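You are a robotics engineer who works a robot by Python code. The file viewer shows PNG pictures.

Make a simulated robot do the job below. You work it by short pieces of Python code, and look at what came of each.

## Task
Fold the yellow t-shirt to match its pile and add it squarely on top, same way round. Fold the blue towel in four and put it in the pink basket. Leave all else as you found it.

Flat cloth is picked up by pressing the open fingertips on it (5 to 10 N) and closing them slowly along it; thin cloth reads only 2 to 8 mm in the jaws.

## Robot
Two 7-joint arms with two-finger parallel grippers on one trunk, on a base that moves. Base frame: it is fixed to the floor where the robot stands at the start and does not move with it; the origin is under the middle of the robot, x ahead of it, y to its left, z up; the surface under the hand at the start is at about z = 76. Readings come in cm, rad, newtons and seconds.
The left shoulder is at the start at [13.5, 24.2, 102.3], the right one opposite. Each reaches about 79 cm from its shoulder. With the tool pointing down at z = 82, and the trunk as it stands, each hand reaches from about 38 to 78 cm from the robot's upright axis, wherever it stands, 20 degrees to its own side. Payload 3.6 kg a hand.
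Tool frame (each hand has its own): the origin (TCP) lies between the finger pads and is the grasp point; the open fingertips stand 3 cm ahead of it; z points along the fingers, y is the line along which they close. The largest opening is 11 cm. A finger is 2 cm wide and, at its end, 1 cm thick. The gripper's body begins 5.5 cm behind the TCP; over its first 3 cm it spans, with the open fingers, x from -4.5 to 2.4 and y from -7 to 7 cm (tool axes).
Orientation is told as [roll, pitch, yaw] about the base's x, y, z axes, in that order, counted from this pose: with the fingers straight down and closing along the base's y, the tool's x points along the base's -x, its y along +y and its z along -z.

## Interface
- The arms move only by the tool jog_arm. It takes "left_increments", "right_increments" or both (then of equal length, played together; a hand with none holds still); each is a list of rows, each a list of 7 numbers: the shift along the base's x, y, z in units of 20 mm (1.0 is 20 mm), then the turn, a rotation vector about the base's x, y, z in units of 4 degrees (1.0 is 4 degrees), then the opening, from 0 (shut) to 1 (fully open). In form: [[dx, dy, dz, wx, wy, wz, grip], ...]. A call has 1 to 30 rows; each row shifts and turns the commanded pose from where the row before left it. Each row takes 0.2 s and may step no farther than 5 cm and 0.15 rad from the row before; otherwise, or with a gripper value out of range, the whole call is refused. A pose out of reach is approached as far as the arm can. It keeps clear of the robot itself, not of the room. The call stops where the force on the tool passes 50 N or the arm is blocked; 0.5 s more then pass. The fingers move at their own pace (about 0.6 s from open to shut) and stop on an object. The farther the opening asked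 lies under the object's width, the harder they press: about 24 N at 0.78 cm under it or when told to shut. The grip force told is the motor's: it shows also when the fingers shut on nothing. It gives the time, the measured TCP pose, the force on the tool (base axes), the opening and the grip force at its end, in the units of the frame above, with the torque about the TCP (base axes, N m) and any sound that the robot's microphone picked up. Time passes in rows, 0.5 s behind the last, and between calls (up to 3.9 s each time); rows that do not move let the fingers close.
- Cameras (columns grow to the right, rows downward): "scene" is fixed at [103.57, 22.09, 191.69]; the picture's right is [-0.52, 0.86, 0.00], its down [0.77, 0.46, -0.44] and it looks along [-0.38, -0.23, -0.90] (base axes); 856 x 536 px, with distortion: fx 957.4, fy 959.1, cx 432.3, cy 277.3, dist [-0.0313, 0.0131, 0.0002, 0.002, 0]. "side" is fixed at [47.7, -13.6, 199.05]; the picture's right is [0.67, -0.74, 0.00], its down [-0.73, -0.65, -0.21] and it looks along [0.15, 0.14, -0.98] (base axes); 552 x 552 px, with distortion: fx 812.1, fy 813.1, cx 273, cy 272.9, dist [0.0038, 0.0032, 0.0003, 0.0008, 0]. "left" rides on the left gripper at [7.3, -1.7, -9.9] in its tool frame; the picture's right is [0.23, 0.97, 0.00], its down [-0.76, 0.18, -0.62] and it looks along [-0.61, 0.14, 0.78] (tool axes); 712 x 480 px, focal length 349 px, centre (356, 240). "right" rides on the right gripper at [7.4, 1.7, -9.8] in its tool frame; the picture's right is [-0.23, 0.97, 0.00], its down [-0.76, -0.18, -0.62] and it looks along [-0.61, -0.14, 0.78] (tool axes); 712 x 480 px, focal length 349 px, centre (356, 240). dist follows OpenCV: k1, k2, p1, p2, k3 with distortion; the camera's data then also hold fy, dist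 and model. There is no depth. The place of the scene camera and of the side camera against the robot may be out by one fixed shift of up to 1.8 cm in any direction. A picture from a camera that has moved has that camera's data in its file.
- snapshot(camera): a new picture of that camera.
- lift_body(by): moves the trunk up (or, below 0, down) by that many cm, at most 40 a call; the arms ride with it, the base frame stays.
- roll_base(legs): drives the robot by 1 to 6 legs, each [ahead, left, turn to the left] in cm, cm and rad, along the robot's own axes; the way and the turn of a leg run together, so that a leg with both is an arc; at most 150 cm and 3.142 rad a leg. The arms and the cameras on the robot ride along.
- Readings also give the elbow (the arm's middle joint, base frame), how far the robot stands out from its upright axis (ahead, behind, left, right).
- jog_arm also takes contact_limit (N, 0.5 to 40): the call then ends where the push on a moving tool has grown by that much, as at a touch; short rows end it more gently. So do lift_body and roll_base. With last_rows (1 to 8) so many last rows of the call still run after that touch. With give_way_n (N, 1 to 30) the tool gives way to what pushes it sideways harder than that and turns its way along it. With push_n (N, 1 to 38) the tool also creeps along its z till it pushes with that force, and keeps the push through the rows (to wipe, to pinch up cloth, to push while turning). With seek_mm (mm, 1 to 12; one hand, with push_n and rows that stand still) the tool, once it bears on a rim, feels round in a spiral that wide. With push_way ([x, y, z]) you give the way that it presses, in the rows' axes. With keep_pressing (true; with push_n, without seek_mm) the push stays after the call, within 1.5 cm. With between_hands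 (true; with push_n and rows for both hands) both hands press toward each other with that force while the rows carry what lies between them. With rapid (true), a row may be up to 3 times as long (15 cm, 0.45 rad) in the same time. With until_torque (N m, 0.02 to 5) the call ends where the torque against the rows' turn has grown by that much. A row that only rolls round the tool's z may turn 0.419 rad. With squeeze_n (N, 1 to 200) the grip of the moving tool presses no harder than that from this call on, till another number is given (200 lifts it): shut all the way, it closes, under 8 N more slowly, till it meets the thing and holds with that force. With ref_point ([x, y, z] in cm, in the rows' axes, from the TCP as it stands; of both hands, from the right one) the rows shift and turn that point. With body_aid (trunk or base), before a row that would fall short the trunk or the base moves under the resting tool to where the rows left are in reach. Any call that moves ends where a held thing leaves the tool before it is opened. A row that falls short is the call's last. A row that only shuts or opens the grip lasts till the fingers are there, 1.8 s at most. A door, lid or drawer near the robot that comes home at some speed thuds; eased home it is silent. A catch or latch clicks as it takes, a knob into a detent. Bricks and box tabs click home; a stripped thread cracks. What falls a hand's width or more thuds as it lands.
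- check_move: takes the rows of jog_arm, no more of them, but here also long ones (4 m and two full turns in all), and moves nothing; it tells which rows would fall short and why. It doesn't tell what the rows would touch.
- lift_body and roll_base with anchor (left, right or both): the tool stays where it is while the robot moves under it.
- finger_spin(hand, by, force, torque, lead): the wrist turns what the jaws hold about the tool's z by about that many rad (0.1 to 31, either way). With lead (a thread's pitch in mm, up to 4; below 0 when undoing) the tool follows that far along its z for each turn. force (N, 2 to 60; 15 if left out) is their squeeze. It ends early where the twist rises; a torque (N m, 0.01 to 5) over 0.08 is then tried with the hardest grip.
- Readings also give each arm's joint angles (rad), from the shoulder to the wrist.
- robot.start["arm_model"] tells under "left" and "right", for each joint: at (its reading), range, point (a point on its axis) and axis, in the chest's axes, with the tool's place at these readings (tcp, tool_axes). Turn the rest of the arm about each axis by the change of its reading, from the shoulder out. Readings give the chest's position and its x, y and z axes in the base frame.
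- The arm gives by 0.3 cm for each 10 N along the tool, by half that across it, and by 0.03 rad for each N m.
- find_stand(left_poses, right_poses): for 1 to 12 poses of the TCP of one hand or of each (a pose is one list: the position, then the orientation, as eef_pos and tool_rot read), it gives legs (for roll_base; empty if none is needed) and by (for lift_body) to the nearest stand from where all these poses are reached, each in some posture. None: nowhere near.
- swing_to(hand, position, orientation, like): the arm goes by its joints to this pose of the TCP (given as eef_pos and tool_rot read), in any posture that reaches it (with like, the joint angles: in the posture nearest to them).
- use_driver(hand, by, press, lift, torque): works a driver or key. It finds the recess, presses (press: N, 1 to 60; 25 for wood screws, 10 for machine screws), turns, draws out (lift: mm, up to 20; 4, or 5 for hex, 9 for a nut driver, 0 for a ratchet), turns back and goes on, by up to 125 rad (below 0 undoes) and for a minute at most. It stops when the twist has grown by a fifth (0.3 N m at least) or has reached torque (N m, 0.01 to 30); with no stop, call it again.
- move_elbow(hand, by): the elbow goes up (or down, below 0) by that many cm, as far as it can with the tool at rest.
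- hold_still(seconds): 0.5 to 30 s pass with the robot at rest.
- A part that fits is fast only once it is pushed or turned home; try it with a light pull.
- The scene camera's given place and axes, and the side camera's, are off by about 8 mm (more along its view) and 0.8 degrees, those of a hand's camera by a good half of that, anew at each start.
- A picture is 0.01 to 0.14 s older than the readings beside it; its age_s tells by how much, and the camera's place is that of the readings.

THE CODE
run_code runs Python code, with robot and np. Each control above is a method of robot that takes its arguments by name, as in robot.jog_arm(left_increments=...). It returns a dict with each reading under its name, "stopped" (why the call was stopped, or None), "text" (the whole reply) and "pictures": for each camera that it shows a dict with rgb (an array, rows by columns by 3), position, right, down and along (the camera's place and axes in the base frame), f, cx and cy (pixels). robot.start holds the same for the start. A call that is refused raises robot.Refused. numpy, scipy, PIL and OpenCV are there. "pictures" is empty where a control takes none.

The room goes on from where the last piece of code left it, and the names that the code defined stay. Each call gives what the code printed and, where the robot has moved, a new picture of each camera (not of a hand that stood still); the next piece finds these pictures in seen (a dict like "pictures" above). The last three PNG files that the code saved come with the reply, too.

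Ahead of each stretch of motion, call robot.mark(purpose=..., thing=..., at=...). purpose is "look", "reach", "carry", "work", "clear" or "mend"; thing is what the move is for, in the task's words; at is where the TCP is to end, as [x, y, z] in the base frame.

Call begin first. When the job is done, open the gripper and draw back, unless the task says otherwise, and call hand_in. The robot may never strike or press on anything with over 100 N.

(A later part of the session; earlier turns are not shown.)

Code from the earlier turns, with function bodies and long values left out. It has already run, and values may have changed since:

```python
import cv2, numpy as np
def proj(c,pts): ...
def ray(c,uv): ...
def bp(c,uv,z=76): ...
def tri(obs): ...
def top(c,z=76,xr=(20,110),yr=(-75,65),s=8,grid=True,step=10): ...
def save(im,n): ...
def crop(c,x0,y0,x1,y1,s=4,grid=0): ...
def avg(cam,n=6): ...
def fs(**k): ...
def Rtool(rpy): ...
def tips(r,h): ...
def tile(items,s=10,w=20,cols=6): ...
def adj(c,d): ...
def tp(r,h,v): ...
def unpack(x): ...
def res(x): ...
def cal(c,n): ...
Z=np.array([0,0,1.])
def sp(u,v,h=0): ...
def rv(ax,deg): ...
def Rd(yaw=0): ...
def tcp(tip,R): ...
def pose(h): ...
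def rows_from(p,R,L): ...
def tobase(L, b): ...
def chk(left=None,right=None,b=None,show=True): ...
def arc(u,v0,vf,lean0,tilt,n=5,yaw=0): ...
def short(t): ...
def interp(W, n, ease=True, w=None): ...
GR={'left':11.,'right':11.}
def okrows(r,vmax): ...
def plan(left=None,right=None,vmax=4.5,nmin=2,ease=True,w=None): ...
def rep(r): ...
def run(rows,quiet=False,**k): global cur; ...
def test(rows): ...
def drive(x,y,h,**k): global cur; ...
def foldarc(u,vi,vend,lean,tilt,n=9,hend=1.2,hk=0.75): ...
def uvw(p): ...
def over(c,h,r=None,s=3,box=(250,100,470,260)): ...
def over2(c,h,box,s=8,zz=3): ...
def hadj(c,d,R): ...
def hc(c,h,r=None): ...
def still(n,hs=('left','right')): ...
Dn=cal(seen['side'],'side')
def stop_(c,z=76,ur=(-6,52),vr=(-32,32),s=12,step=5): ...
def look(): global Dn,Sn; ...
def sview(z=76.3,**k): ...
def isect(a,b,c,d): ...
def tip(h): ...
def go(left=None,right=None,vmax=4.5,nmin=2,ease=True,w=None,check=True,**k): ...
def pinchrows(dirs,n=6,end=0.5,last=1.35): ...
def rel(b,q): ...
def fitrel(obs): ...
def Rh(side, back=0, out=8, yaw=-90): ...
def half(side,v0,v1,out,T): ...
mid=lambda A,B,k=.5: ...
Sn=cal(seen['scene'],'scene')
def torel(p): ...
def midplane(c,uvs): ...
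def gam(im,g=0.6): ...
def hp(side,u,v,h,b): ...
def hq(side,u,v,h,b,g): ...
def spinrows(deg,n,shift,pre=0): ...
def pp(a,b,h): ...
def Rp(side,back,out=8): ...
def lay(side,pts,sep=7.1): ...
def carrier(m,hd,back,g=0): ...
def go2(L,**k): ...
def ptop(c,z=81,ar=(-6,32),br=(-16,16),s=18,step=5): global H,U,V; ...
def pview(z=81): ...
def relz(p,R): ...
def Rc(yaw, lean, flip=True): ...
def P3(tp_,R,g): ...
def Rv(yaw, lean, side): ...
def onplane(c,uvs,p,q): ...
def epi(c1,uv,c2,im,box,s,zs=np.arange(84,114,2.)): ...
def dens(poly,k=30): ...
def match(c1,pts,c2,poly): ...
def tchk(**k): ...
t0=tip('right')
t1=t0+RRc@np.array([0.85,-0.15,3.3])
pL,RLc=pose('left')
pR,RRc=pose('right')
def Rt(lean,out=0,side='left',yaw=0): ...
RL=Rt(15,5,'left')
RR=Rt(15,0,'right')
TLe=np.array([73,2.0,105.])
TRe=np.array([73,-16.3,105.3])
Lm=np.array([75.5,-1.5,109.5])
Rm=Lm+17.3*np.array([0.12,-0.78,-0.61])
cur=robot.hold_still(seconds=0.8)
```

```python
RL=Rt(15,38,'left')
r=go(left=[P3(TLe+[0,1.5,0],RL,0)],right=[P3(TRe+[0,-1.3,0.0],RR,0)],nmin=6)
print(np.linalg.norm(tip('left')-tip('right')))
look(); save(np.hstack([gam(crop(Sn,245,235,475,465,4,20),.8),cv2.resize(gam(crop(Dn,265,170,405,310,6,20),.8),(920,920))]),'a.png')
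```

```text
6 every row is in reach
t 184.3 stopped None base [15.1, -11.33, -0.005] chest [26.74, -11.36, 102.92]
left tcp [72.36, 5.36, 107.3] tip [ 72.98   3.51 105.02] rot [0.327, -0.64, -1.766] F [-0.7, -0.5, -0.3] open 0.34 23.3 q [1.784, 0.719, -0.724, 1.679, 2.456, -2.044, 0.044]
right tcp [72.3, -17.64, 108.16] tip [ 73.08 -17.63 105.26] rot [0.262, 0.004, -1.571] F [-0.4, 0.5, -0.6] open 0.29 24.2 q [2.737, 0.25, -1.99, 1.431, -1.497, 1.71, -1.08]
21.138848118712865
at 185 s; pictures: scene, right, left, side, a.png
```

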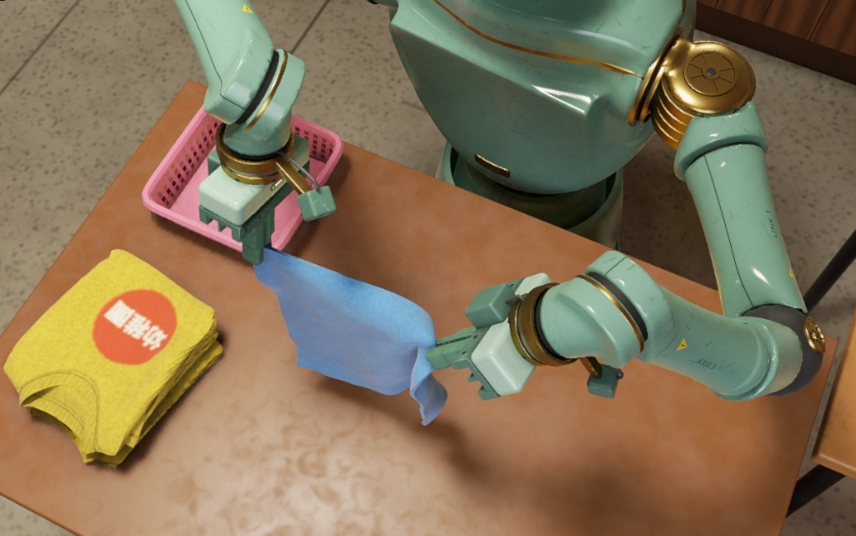

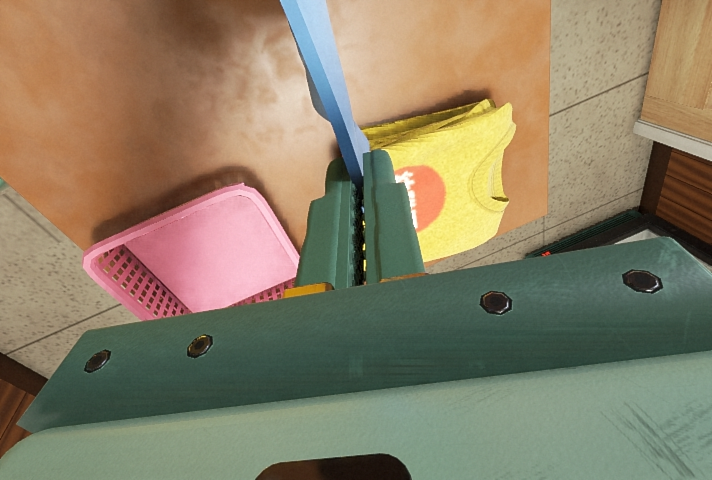

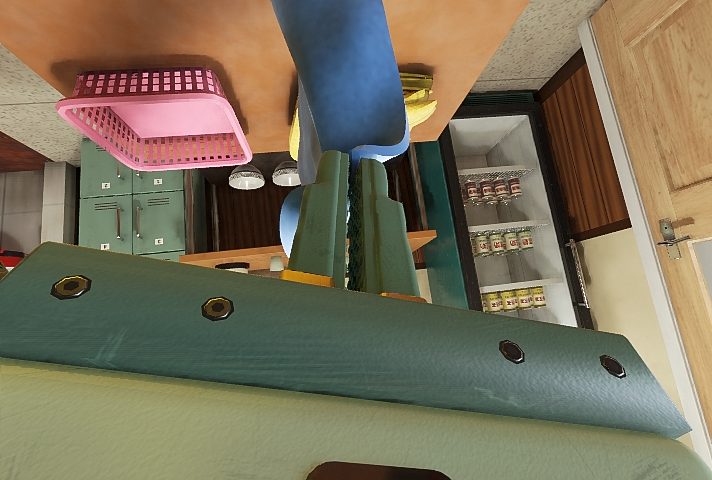

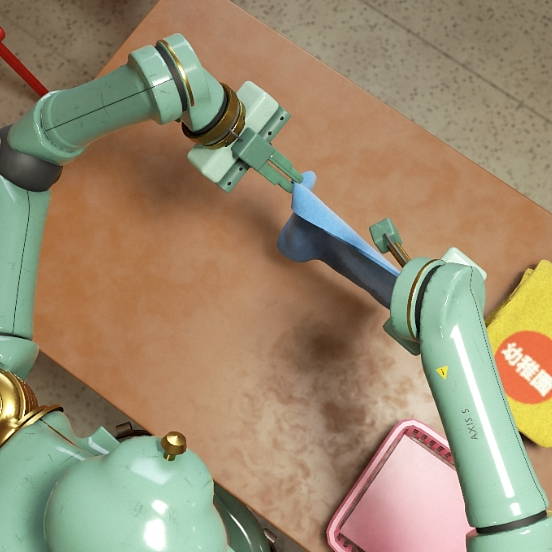

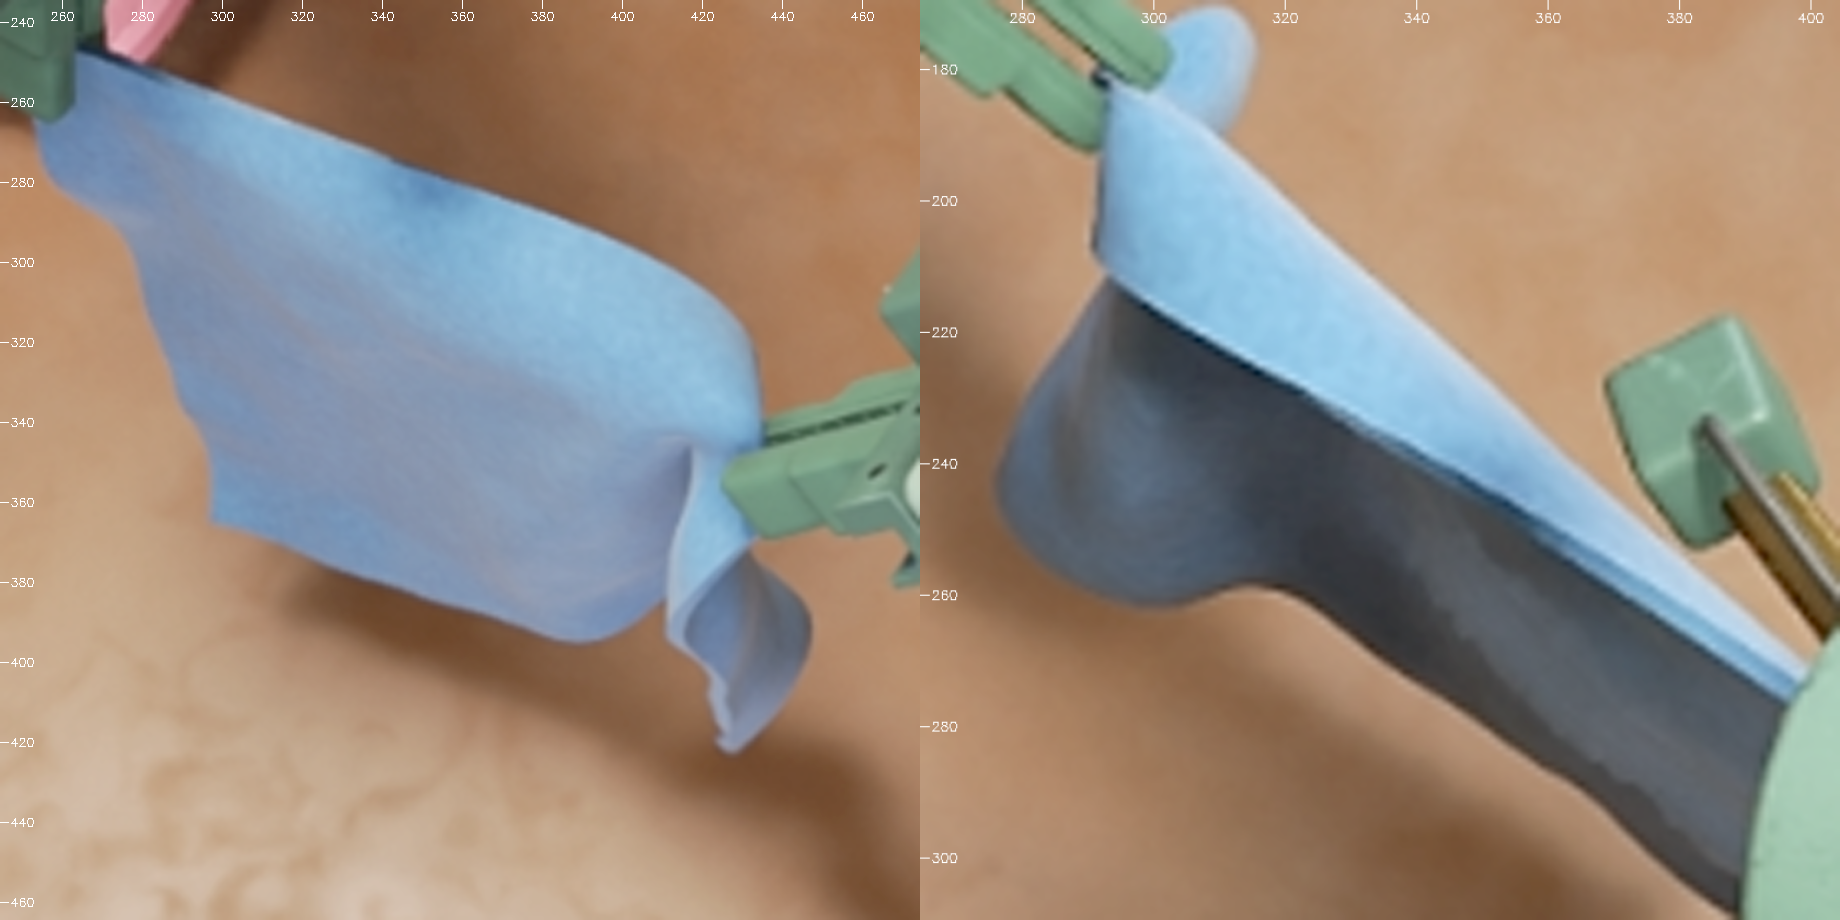

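```python
def RLd(yaw,lean): return rv(Z,yaw)@rv([0,1,0],-lean)@Rd(-90)
pL,RLc=pose('left'); RL2=RLd(-28,22)
xs=[(78.5,99.5),(73,92),(63,84),(53,79.5)]
WL=[P3([x+k*1.0,3.4,z],mid(RLc,RL2,k),0) for (x,z),k in zip(xs,(.4,.7,1,1))]
WR=[P3([x,-17.5,z+0.3],Rt(l,0,'right'),0) for (x,z),l in zip(xs,(20,20,18,12))]
robot.mark(purpose='work',thing='blue towel',at=list(map(float,WL[-1][0])))
go(left=WL,right=WR,vmax=2.4)
def tview(z=76.3,xr=(42,84),yr=(-30,16),s=15):
    look(); save(np.hstack([top(Sn,z,xr,yr,s,step=5),top(Dn,z,xr,yr,s,step=5)]),'a.png')
tview()
```

```text
28 left hand would fall short: row 22, 23, 24, 25, 26, 27, 28 (row 22: joint 4 at its end (1 is at the shoulder); short by 0.6 cm and 0.0 rad; the last pose is in reach with the trunk moved by 10.0 cm; with body_aid the robot looks for a place from which the rows are in reach)
Traceback (most recent call last):
  File "code82", line 8, in <module>
    go(left=WL,right=WR,vmax=2.4)
    ~~^^^^^^^^^^^^^^^^^^^^^^^^^^^
  File "code24", line 4, in go
    if check and not test(rows): raise RuntimeError('not run')
                                 ^^^^^^^^^^^^^^^^^^^^^^^^^^^^^
RuntimeError: not run
at 185 s; pictures: scene, side
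```

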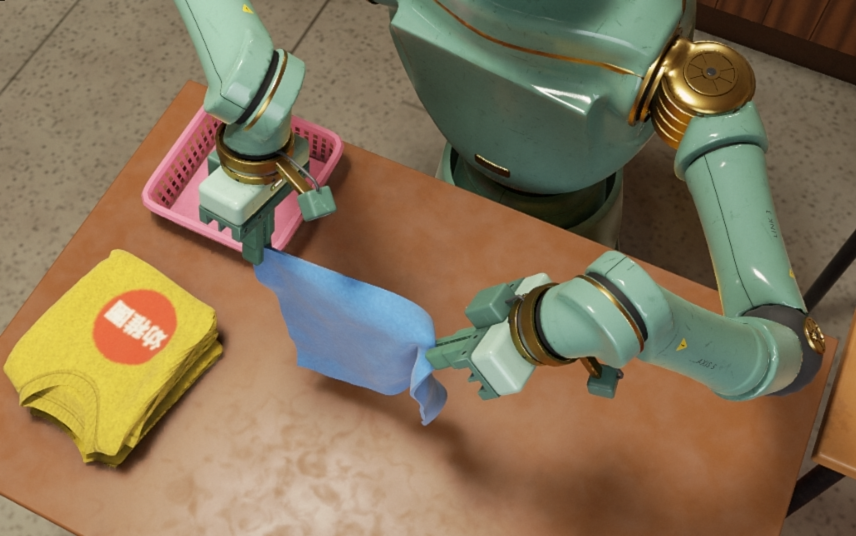

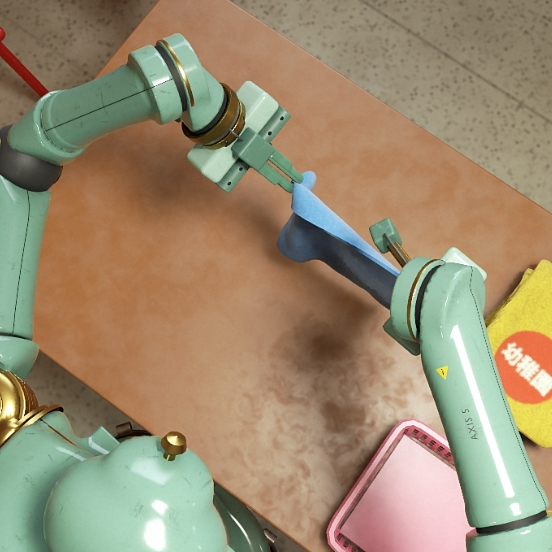

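```python
xs=[(80,99.5),(74.5,92),(64.5,84),(55,79.5)]
WL=[P3([x+k*1.0,3.4,z],mid(RLc,RLd(-28,l),k),0) for (x,z),k,l in zip(xs,(.4,.7,1,1),(22,20,12,3))]
WR=[P3([x,-17.5,z+0.3],Rt(l,0,'right'),0) for (x,z),l in zip(xs,(20,20,18,12))]
robot.mark(purpose='work',thing='blue towel',at=list(map(float,WL[-1][0])))
go(left=WL,right=WR,vmax=2.4)
def tview(z=76.3,xr=(42,84),yr=(-30,16),s=15):
    look(); save(np.hstack([top(Sn,z,xr,yr,s,step=5),top(Dn,z,xr,yr,s,step=5)]),'a.png')
tview()
```

```text
29 every row is in reach
t 191.0 stopped None base [15.1, -11.33, -0.005] chest [26.74, -11.33, 102.92]
left tcp [55.88, 3.49, 82.43] tip [56.02  3.4  79.43] rot [0.056, -0.004, -2.059] F [-0.2, -0.2, 0.1] open 0.33 22.2 q [1.56, 0.759, -1.248, 2.386, 2.204, -2.22, 0.3]
right tcp [54.31, -17.48, 82.77] tip [ 54.94 -17.49  79.84] rot [0.211, -0.003, -1.569] F [-0.1, 0.2, -0.5] open 0.29 23.8 q [2.423, 0.271, -2.049, 2.36, -1.984, 1.279, 0.096]
at 192 s; pictures: scene, right, left, side, a.png
```

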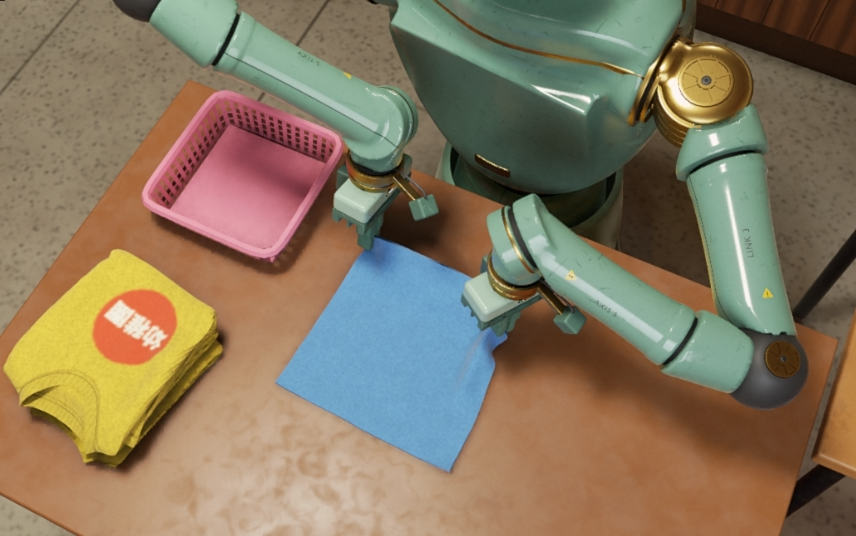

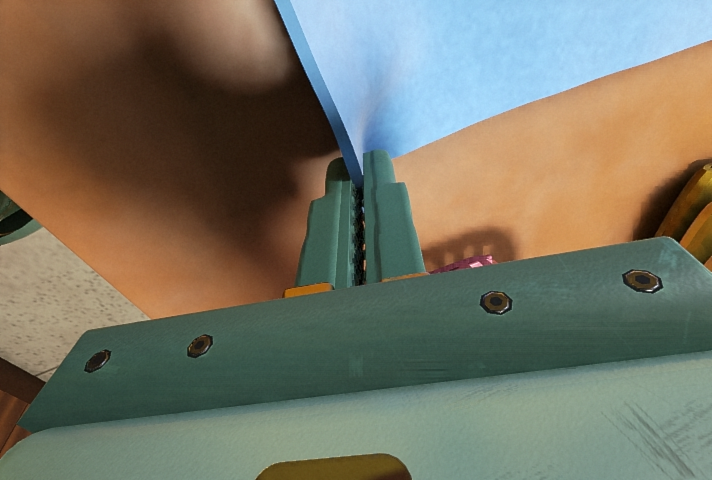

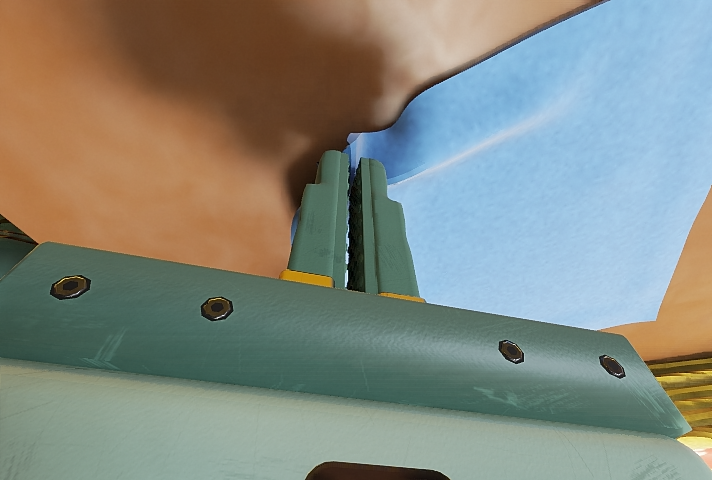

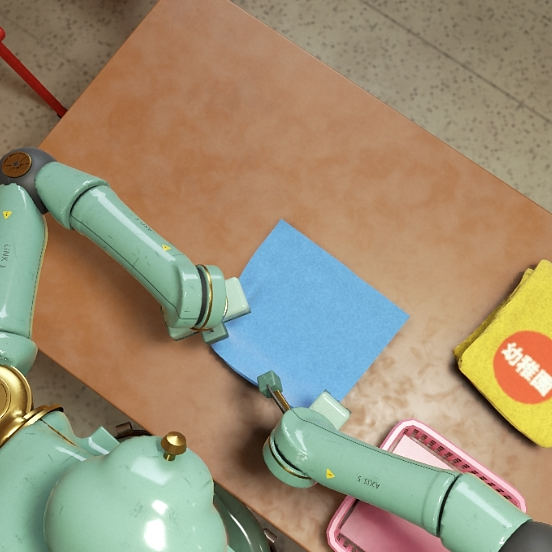

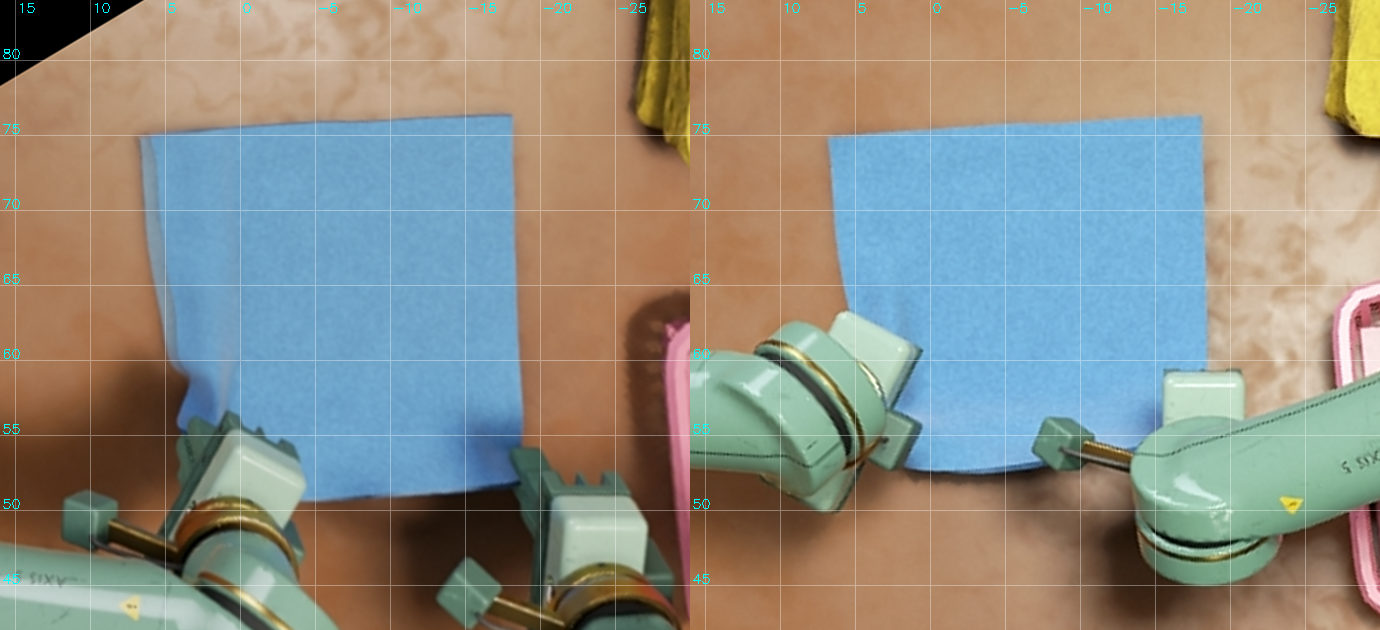

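```python
TH_=3.0; TU=rv(Z,TH_)@[1,0,0]; TV=rv(Z,TH_)@[0,1,0]; TO=np.array([75.65,-5.7,75.9])
def tq(a,b,h): return TO+a*TU+b*TV+h*Z
print((tip('left')-TO)@TU,(tip('left')-TO)@TV,(tip('right')-TO)@TU,(tip('right')-TO)@TV)
WL=[];WR=[]
for th,yl,ll,lr in[(55,-14,0,6),(90,3,-8,-2),(125,20,-20,-12),(160,31,-33,-24)]:
    c,s=np.cos(np.radians(th)),np.sin(np.radians(th))
    WL.append(P3(tq(-12.7-7.4*c,9.95,0.9+7.0*s),RLd(yl,ll),0))
    WR.append(P3(tq(-12.5-9.8*c,-10.95,1.2+9.0*s*(1 if th<150 else .8)),Rt(lr,0,'right',3),0))
robot.mark(purpose='work',thing='blue towel',at=list(map(float,WL[-1][0])))
go(left=WL,right=WR,vmax=2.2,w=np.ones(4))
tview(77,xr=(55,84))
```

```text
-19.124133115952418 10.11540355289322 -21.300206171039957 -10.687551974969544
19 every row is in reach
t 195.8 stopped None base [15.1, -11.33, -0.005] chest [26.75, -11.37, 102.88]
left tcp [70.8, 4.7, 81.75] tip [69.39  3.85 79.24] rot [-0.579, -0.002, -1.032] F [-0.5, -0.3, -0.3] open 0.3 21.4 q [1.716, 0.571, -1.41, 1.306, 2.73, -2.176, 0.515]
right tcp [74.12, -16.74, 82.32] tip [ 72.9  -16.8   79.58] rot [-0.419, 0.002, -1.515] F [0.6, 0.3, 0.0] open 0.29 24.2 q [2.105, -0.005, -2.18, 0.887, -1.375, 1.943, -1.566]
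at 196 s; pictures: scene, right, left, side, a.png
```

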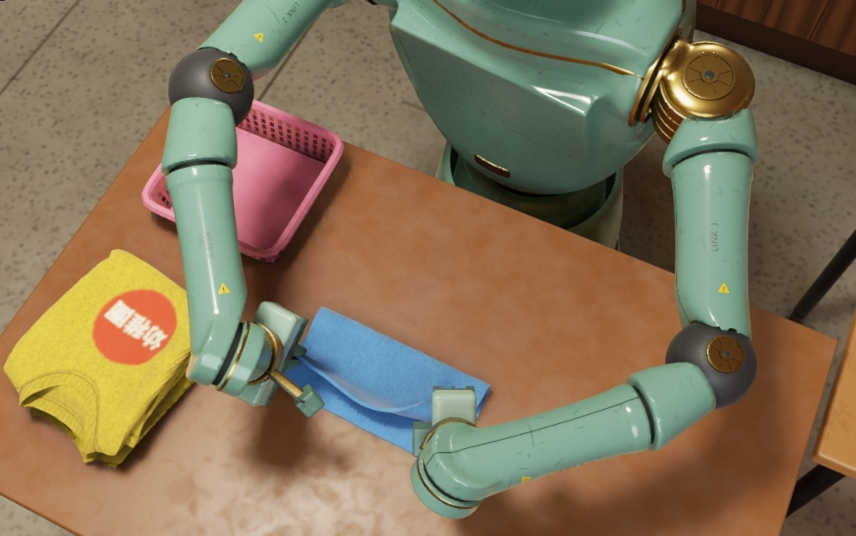

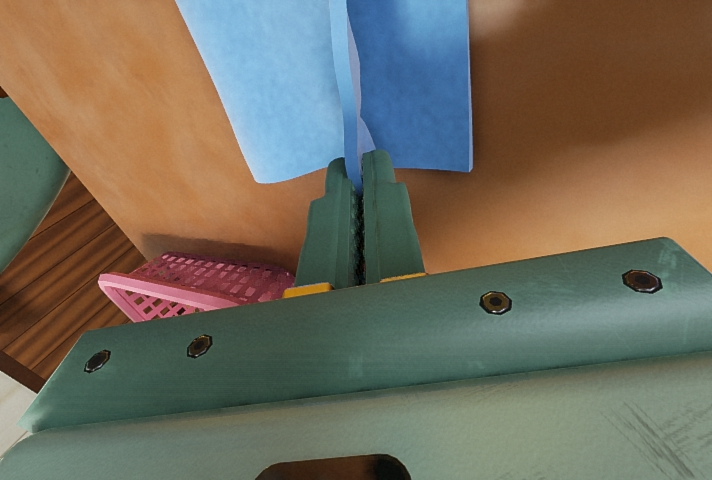

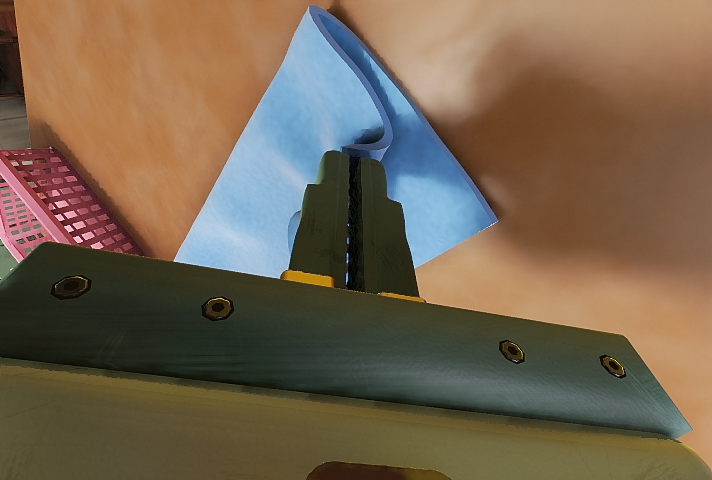

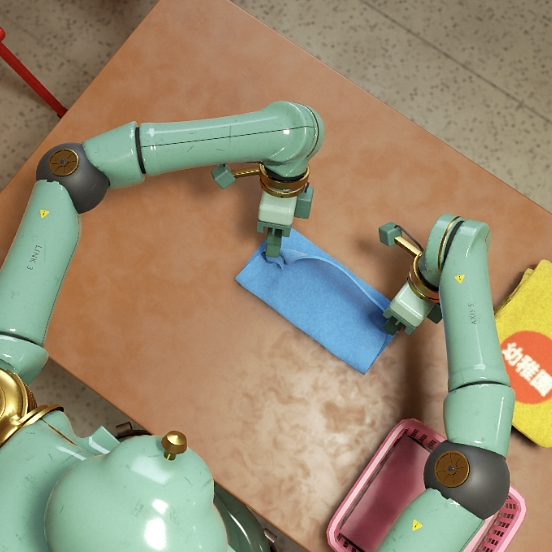

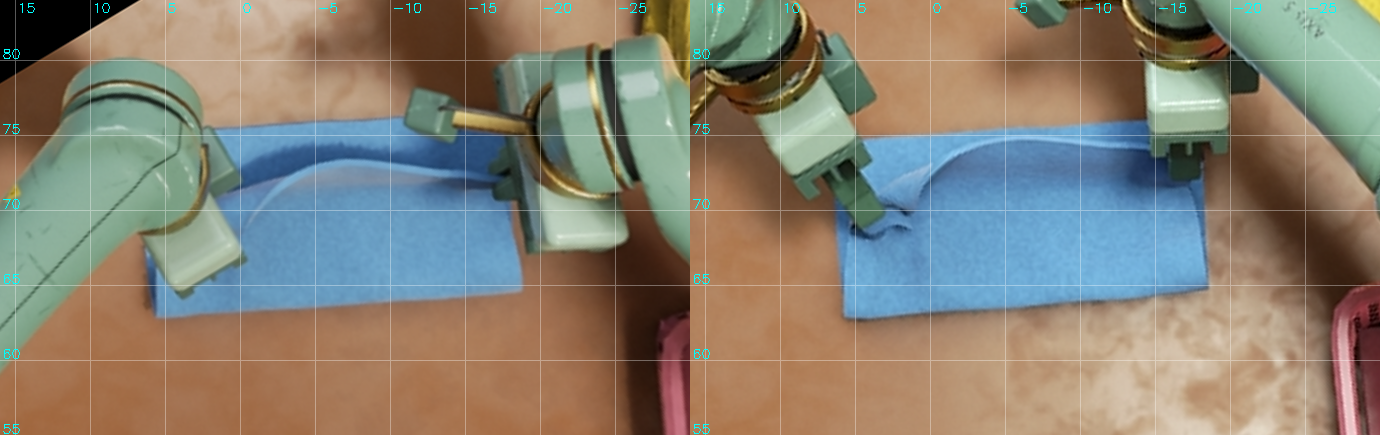

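```python
pL,RLc=pose('left'); pR,RRc=pose('right')
dL=rv(Z,36)@[1,0,0]
a1=tq(-4.9,9.95,1.35); b1=tq(-2.6,-11.0,1.65)
go(left=[P3(a1,RLc,0)],right=[P3(b1,RRc,0)],nmin=4,quiet=True)
GR['left']=0.3;GR['right']=0.3
R3=RLd(33,-10)
WL=[P3(a1-RLc[:,1]*1.0+0.3*dL,RLc,2.4),P3(a1+7*dL+0.0*Z,R3,2.4),P3(a1+8*dL+5*Z,R3,3)]
WR=[P3(b1-RRc[:,1]*0.6+0.3*TU,RRc,1.5),P3(b1+3.2*TU+1.2*Z,Rt(-12,0,'right',3),1.6),P3(b1+3.4*TU+5.5*Z,Rt(-3,0,'right',3),3)]
robot.mark(purpose='clear',thing='blue towel',at=list(map(float,WL[-1][0])))
go(left=WL,right=WR,nmin=13,w=np.array([1,1.8,0.9]),squeeze_n=200)
tview(76.7,xr=(55,84))
```

```text
4 every row is in reach
13 every row is in reach
t 199.9 stopped None base [15.1, -11.33, -0.005] chest [26.79, -11.34, 102.88]
left tcp [77.21, 8.96, 85.16] tip [76.77  8.69 82.2 ] rot [-0.173, 0.005, -0.998] F [-0.2, -0.2, 0.1] open 3.0 0.1 q [1.813, 0.576, -1.367, 1.302, 2.393, -2.185, 0.513]
right tcp [77.3, -16.67, 85.93] tip [ 77.14 -16.68  82.93] rot [-0.052, 0.0, -1.519] F [-0.1, 0.6, 0.0] open 3.04 0.1 q [2.243, 0.115, -2.094, 1.169, -1.48, 1.585, -1.218]
at 200 s; pictures: scene, right, left, side, a.png
```

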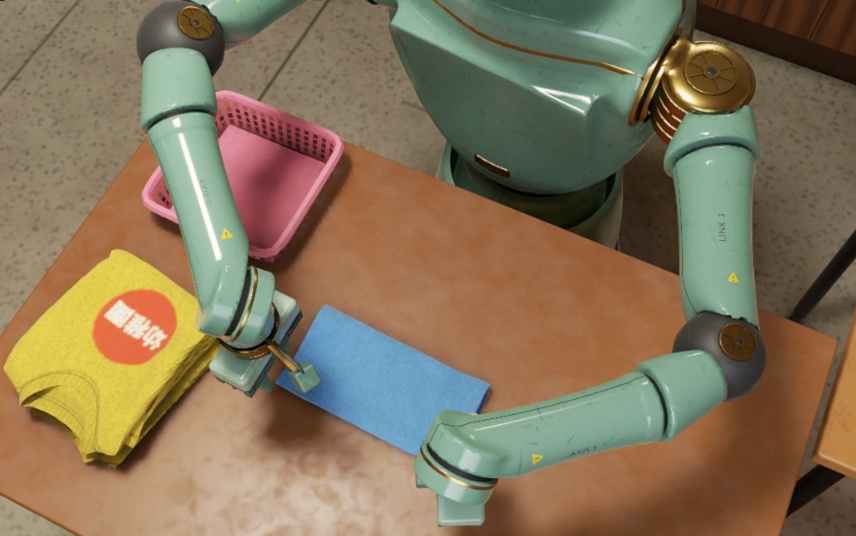

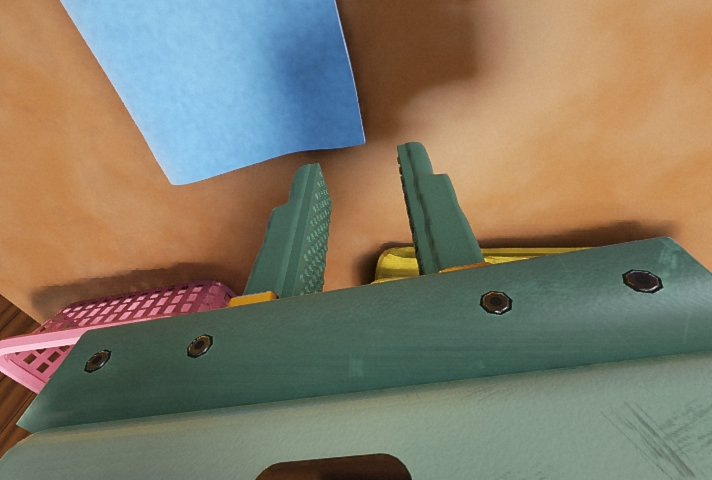

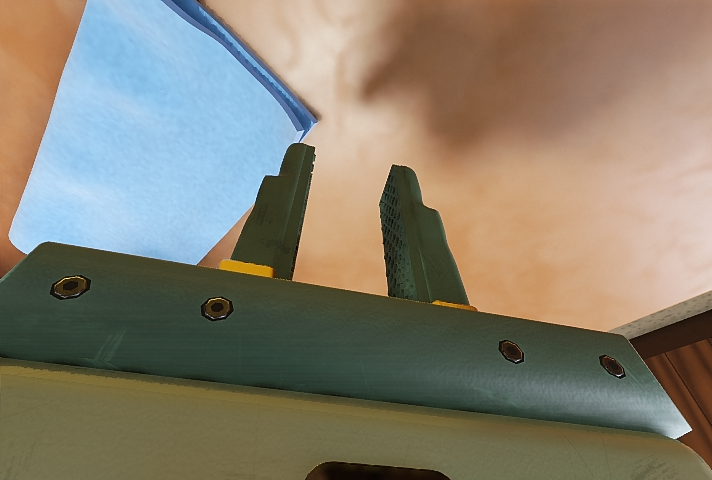

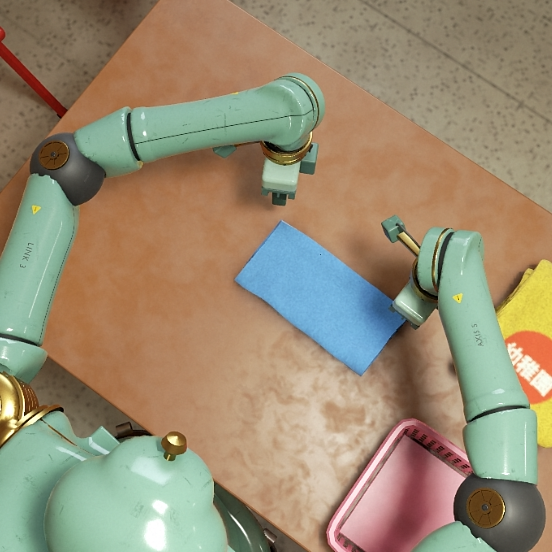

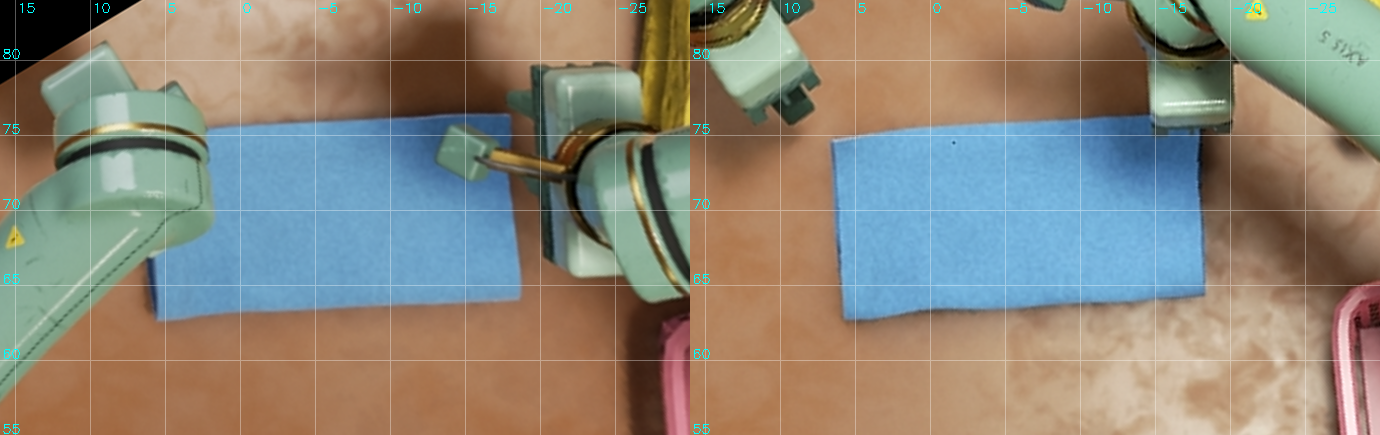

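```python
pL,RLc=pose('left'); pR,RRc=pose('right')
RL=rv([0,1,0],0)@Rd(3); RRw=Rd(183)
tL=tq(-6.0,-9.35,3.5)
robot.mark(purpose='reach',thing='blue towel',at=list(map(float,tcp(tL-2.8*Z,RL))))
go(left=[P3([74,0,85],mid(RLc,RL,.45),3.6),P3(tL+np.array([.3,2,2.2]),RL,4.0),P3(tL,RL,4.0)],right=[P3([71,-25,89],mid(RRc,RRw,.45),4),P3([65.5,-34,91],RRw,5),P3([65,-35,91],RRw,5)],w=np.array([2,2.3,.8]))
cl=hc(avg('left',3),'left'); save(over(cl,'left',s=3,box=(220,20,560,260)),'a.png')
```

```text
21 every row is in reach
t 204.4 stopped None base [15.1, -11.33, -0.005] chest [26.74, -11.36, 102.92]
left tcp [70.11, -15.28, 82.42] tip [ 70.14 -15.28  79.42] rot [0.0, -0.009, 0.054] F [0.0, 0.0, 0.1] open 3.9 0.0 q [1.977, 0.063, -1.703, 1.389, 2.204, -1.756, 1.916]
right tcp [64.93, -34.95, 94.02] tip [ 64.93 -34.95  91.02] rot [0.0, 0.0, -3.087] F [0.0, 0.1, -0.4] open 4.94 0.1 q [2.59, 0.846, -2.082, 1.976, -1.684, 1.731, 0.394]
at 204 s; pictures: scene, right, left, side, a.png
```

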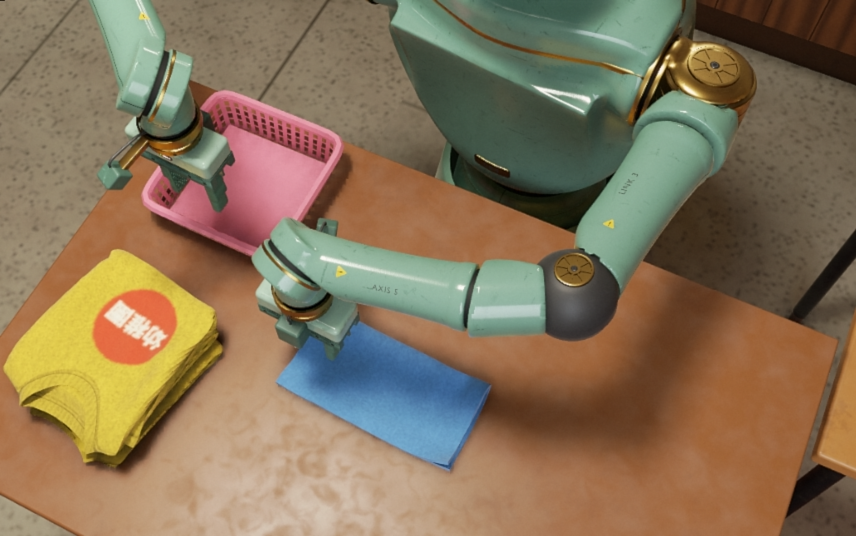

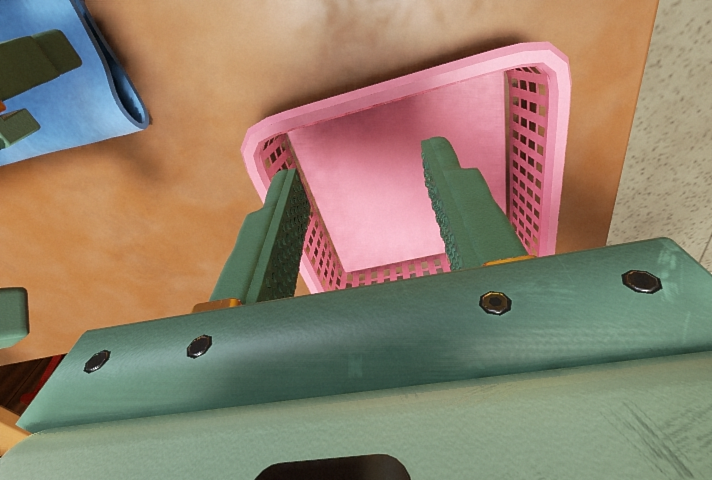

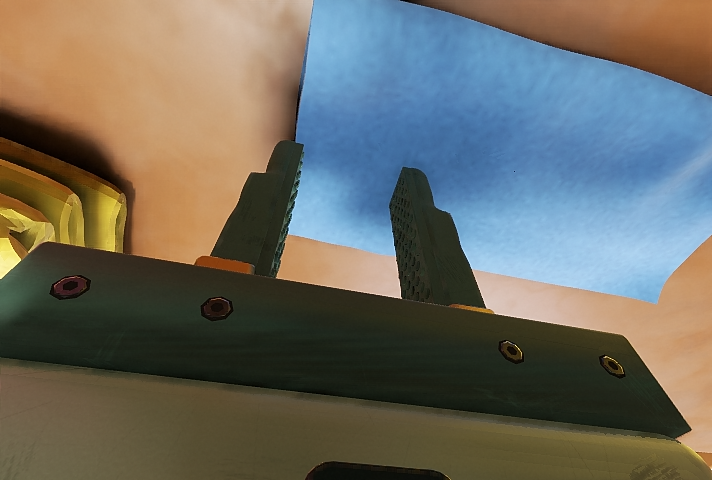

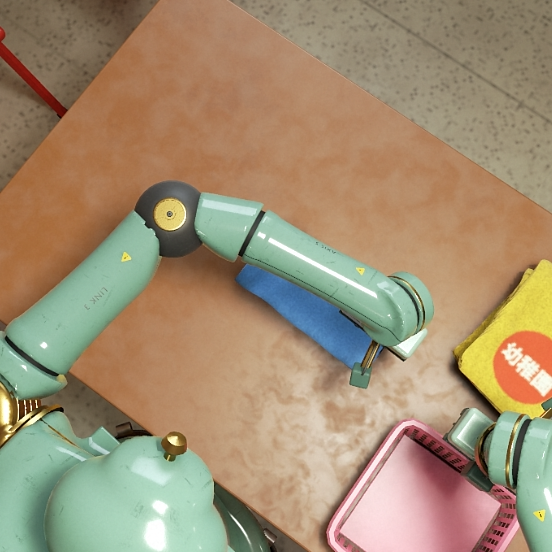

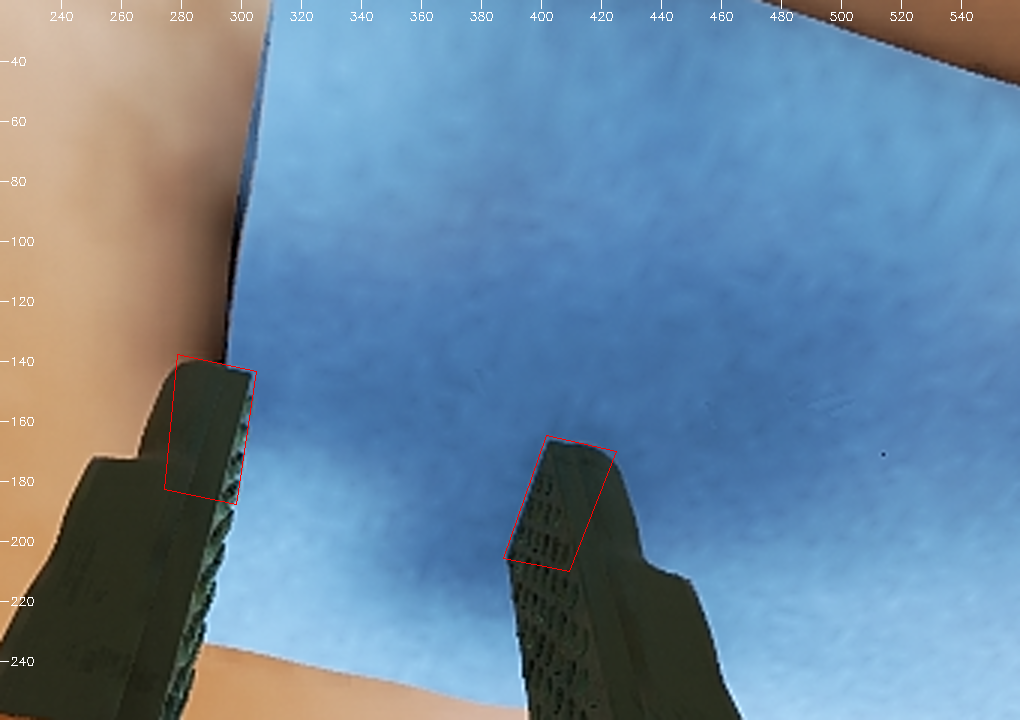

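```python
def tuv(p): d=np.array(p).reshape(-1,3)-TO; return np.c_[d@TU,d@TV,d[:,2]]
e=tuv(bp(cl,[(296,130),(300,100),(290,234),(657,302)],76.6)); print(e, tuv(tip('left')))
ve=e[0,1]
tL=tq(-6.0,ve+0.9+1.95,1.3)
go(left=[P3(tL,RL,3.9)],nmin=3,quiet=True)
r=run(still(6,('left',)),push_n=8,push_way=[0,0,-1])
if r['left_force'][2]>4:
    robot.mark(purpose='work',thing='blue towel',at=list(map(float,pose('left')[0]+1.4*TV)))
    r=run(pinchrows({'left':TV*1.15},n=6,last=1.9,end=1.1),push_n=8,push_way=[0,0,-1],squeeze_n=22)
print(tuv(tip('left')))
a,b_=avg('left',3),avg('right',3); save(np.hstack([gam(crop(a,260,0,480,220,3,20),.7),gam(crop(b_,0,0,220,220,3,20),.7)]),'a.png')
```

```text
[[ -6.24 -11.85   0.7 ]
 [ -7.62 -11.85   0.7 ]
 [ -0.1  -11.42   0.7 ]
 [ -0.    13.32   0.7 ]] [[-6.01 -9.28  3.52]]
3 every row is in reach
t 206.6 stopped None base [15.1, -11.33, -0.005] chest [26.71, -11.35, 102.94]
left tcp [70.1, -15.07, 79.21] tip [ 70.11 -15.08  76.21] rot [-0.004, -0.002, 0.053] F [1.0, -0.2, 6.6] open 3.89 0.1 q [1.911, 0.068, -1.721, 1.384, 2.131, -1.707, 1.89]
right tcp [64.86, -35.02, 94.04] tip [ 64.86 -35.03  91.04] rot [0.002, 0.0, -3.087] F [0.0, 0.1, -0.2] open 4.94 0.1 q [2.592, 0.848, -2.082, 1.976, -1.684, 1.733, 0.393]
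t 208.7 stopped None base [15.1, -11.32, -0.005] chest [26.69, -11.35, 102.94]
left tcp [70.03, -13.56, 79.28] tip [ 70.02 -13.57  76.28] rot [-0.002, 0.003, 0.049] F [-0.4, -1.3, 8.0] open 0.97 24.1 q [1.915, 0.113, -1.723, 1.426, 2.135, -1.709, 1.883]
right tcp [64.84, -35.02, 94.06] tip [ 64.85 -35.03  91.06] rot [0.002, 0.002, -3.087] F [-0.1, 0.2, -0.3] open 4.94 0.0 q [2.592, 0.848, -2.082, 1.976, -1.684, 1.733, 0.393]
[[-6.03 -7.56  0.38]]
at 209 s; pictures: scene, left, side, a.png
```

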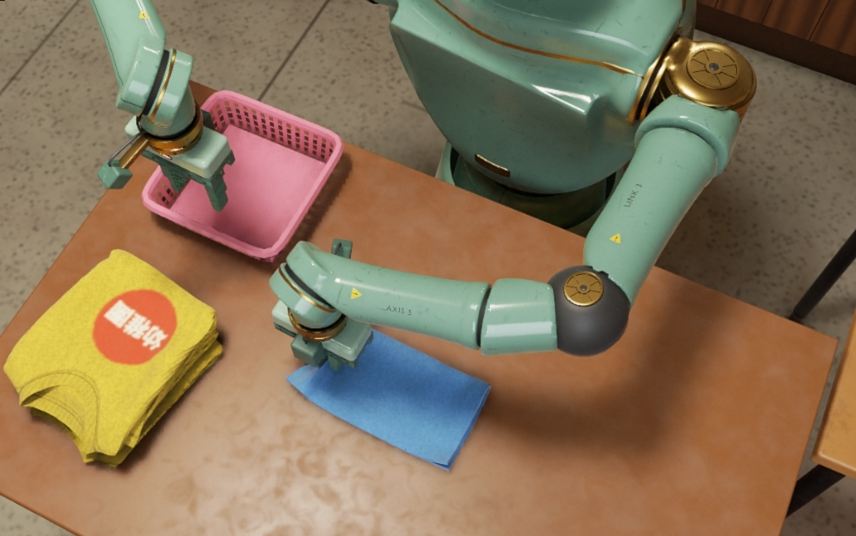

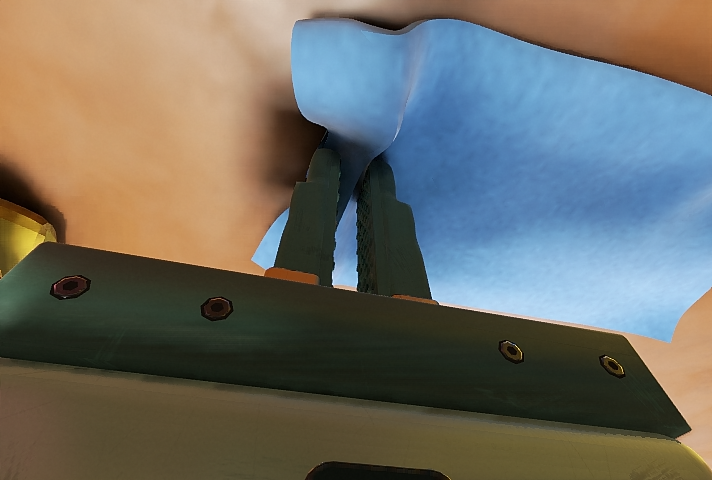

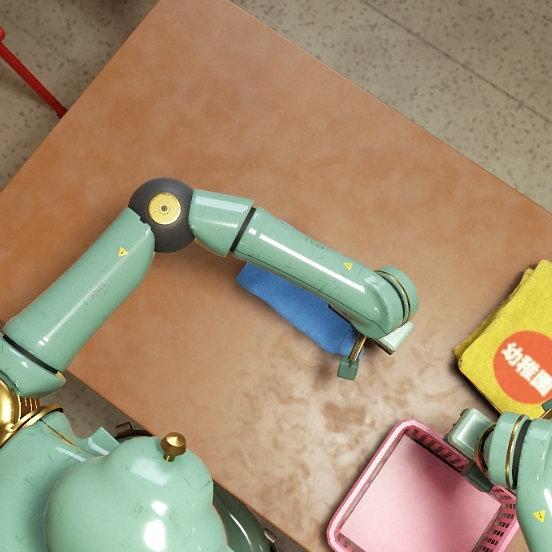

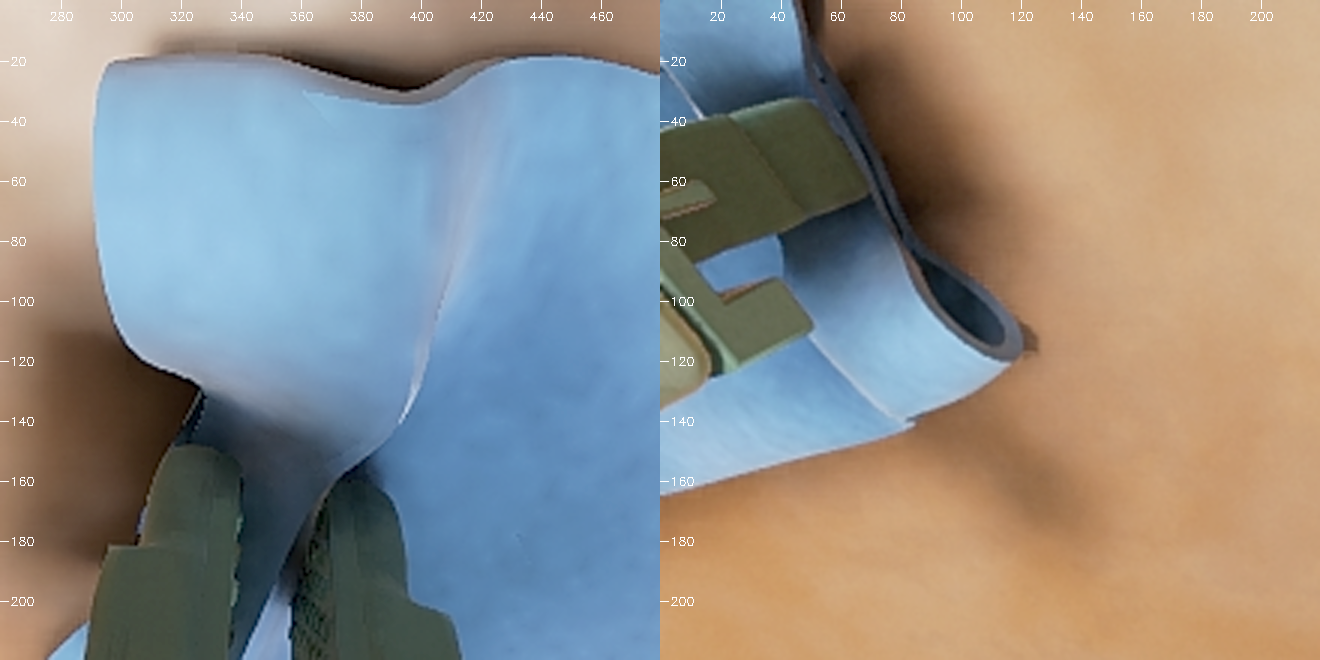

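```python
def Rf(t): return rv(TU,-t)@Rd(3)
W=[]
for th in(25,60,95,130,162):
    c,s=np.cos(np.radians(th)),np.sin(np.radians(th))
    W.append(P3(tq(-6.03,0.0-7.55*c,0.7+7.0*s),Rf(42*th/162),0))
robot.mark(purpose='work',thing='blue towel',at=list(map(float,W[-1][0])))
go(left=W,vmax=2.0)
tview(77.3,xr=(55,84),yr=(-20,16),s=18)
```

```text
18 every row is in reach
t 212.7 stopped None base [15.1, -11.33, -0.005] chest [26.75, -11.34, 102.93]
left tcp [69.2, 3.24, 80.63] tip [69.29  1.24 78.4 ] rot [-0.731, 0.007, 0.052] F [-0.8, -0.2, 0.5] open 0.84 21.3 q [1.504, 0.946, -1.3, 1.857, 2.155, -1.194, 1.126]
right tcp [64.89, -35.01, 94.04] tip [ 64.89 -35.02  91.04] rot [0.002, 0.0, -3.087] F [-0.5, 0.2, -0.2] open 4.94 0.2 q [2.592, 0.848, -2.082, 1.976, -1.684, 1.733, 0.393]
at 213 s; pictures: scene, left, side, a.png
```

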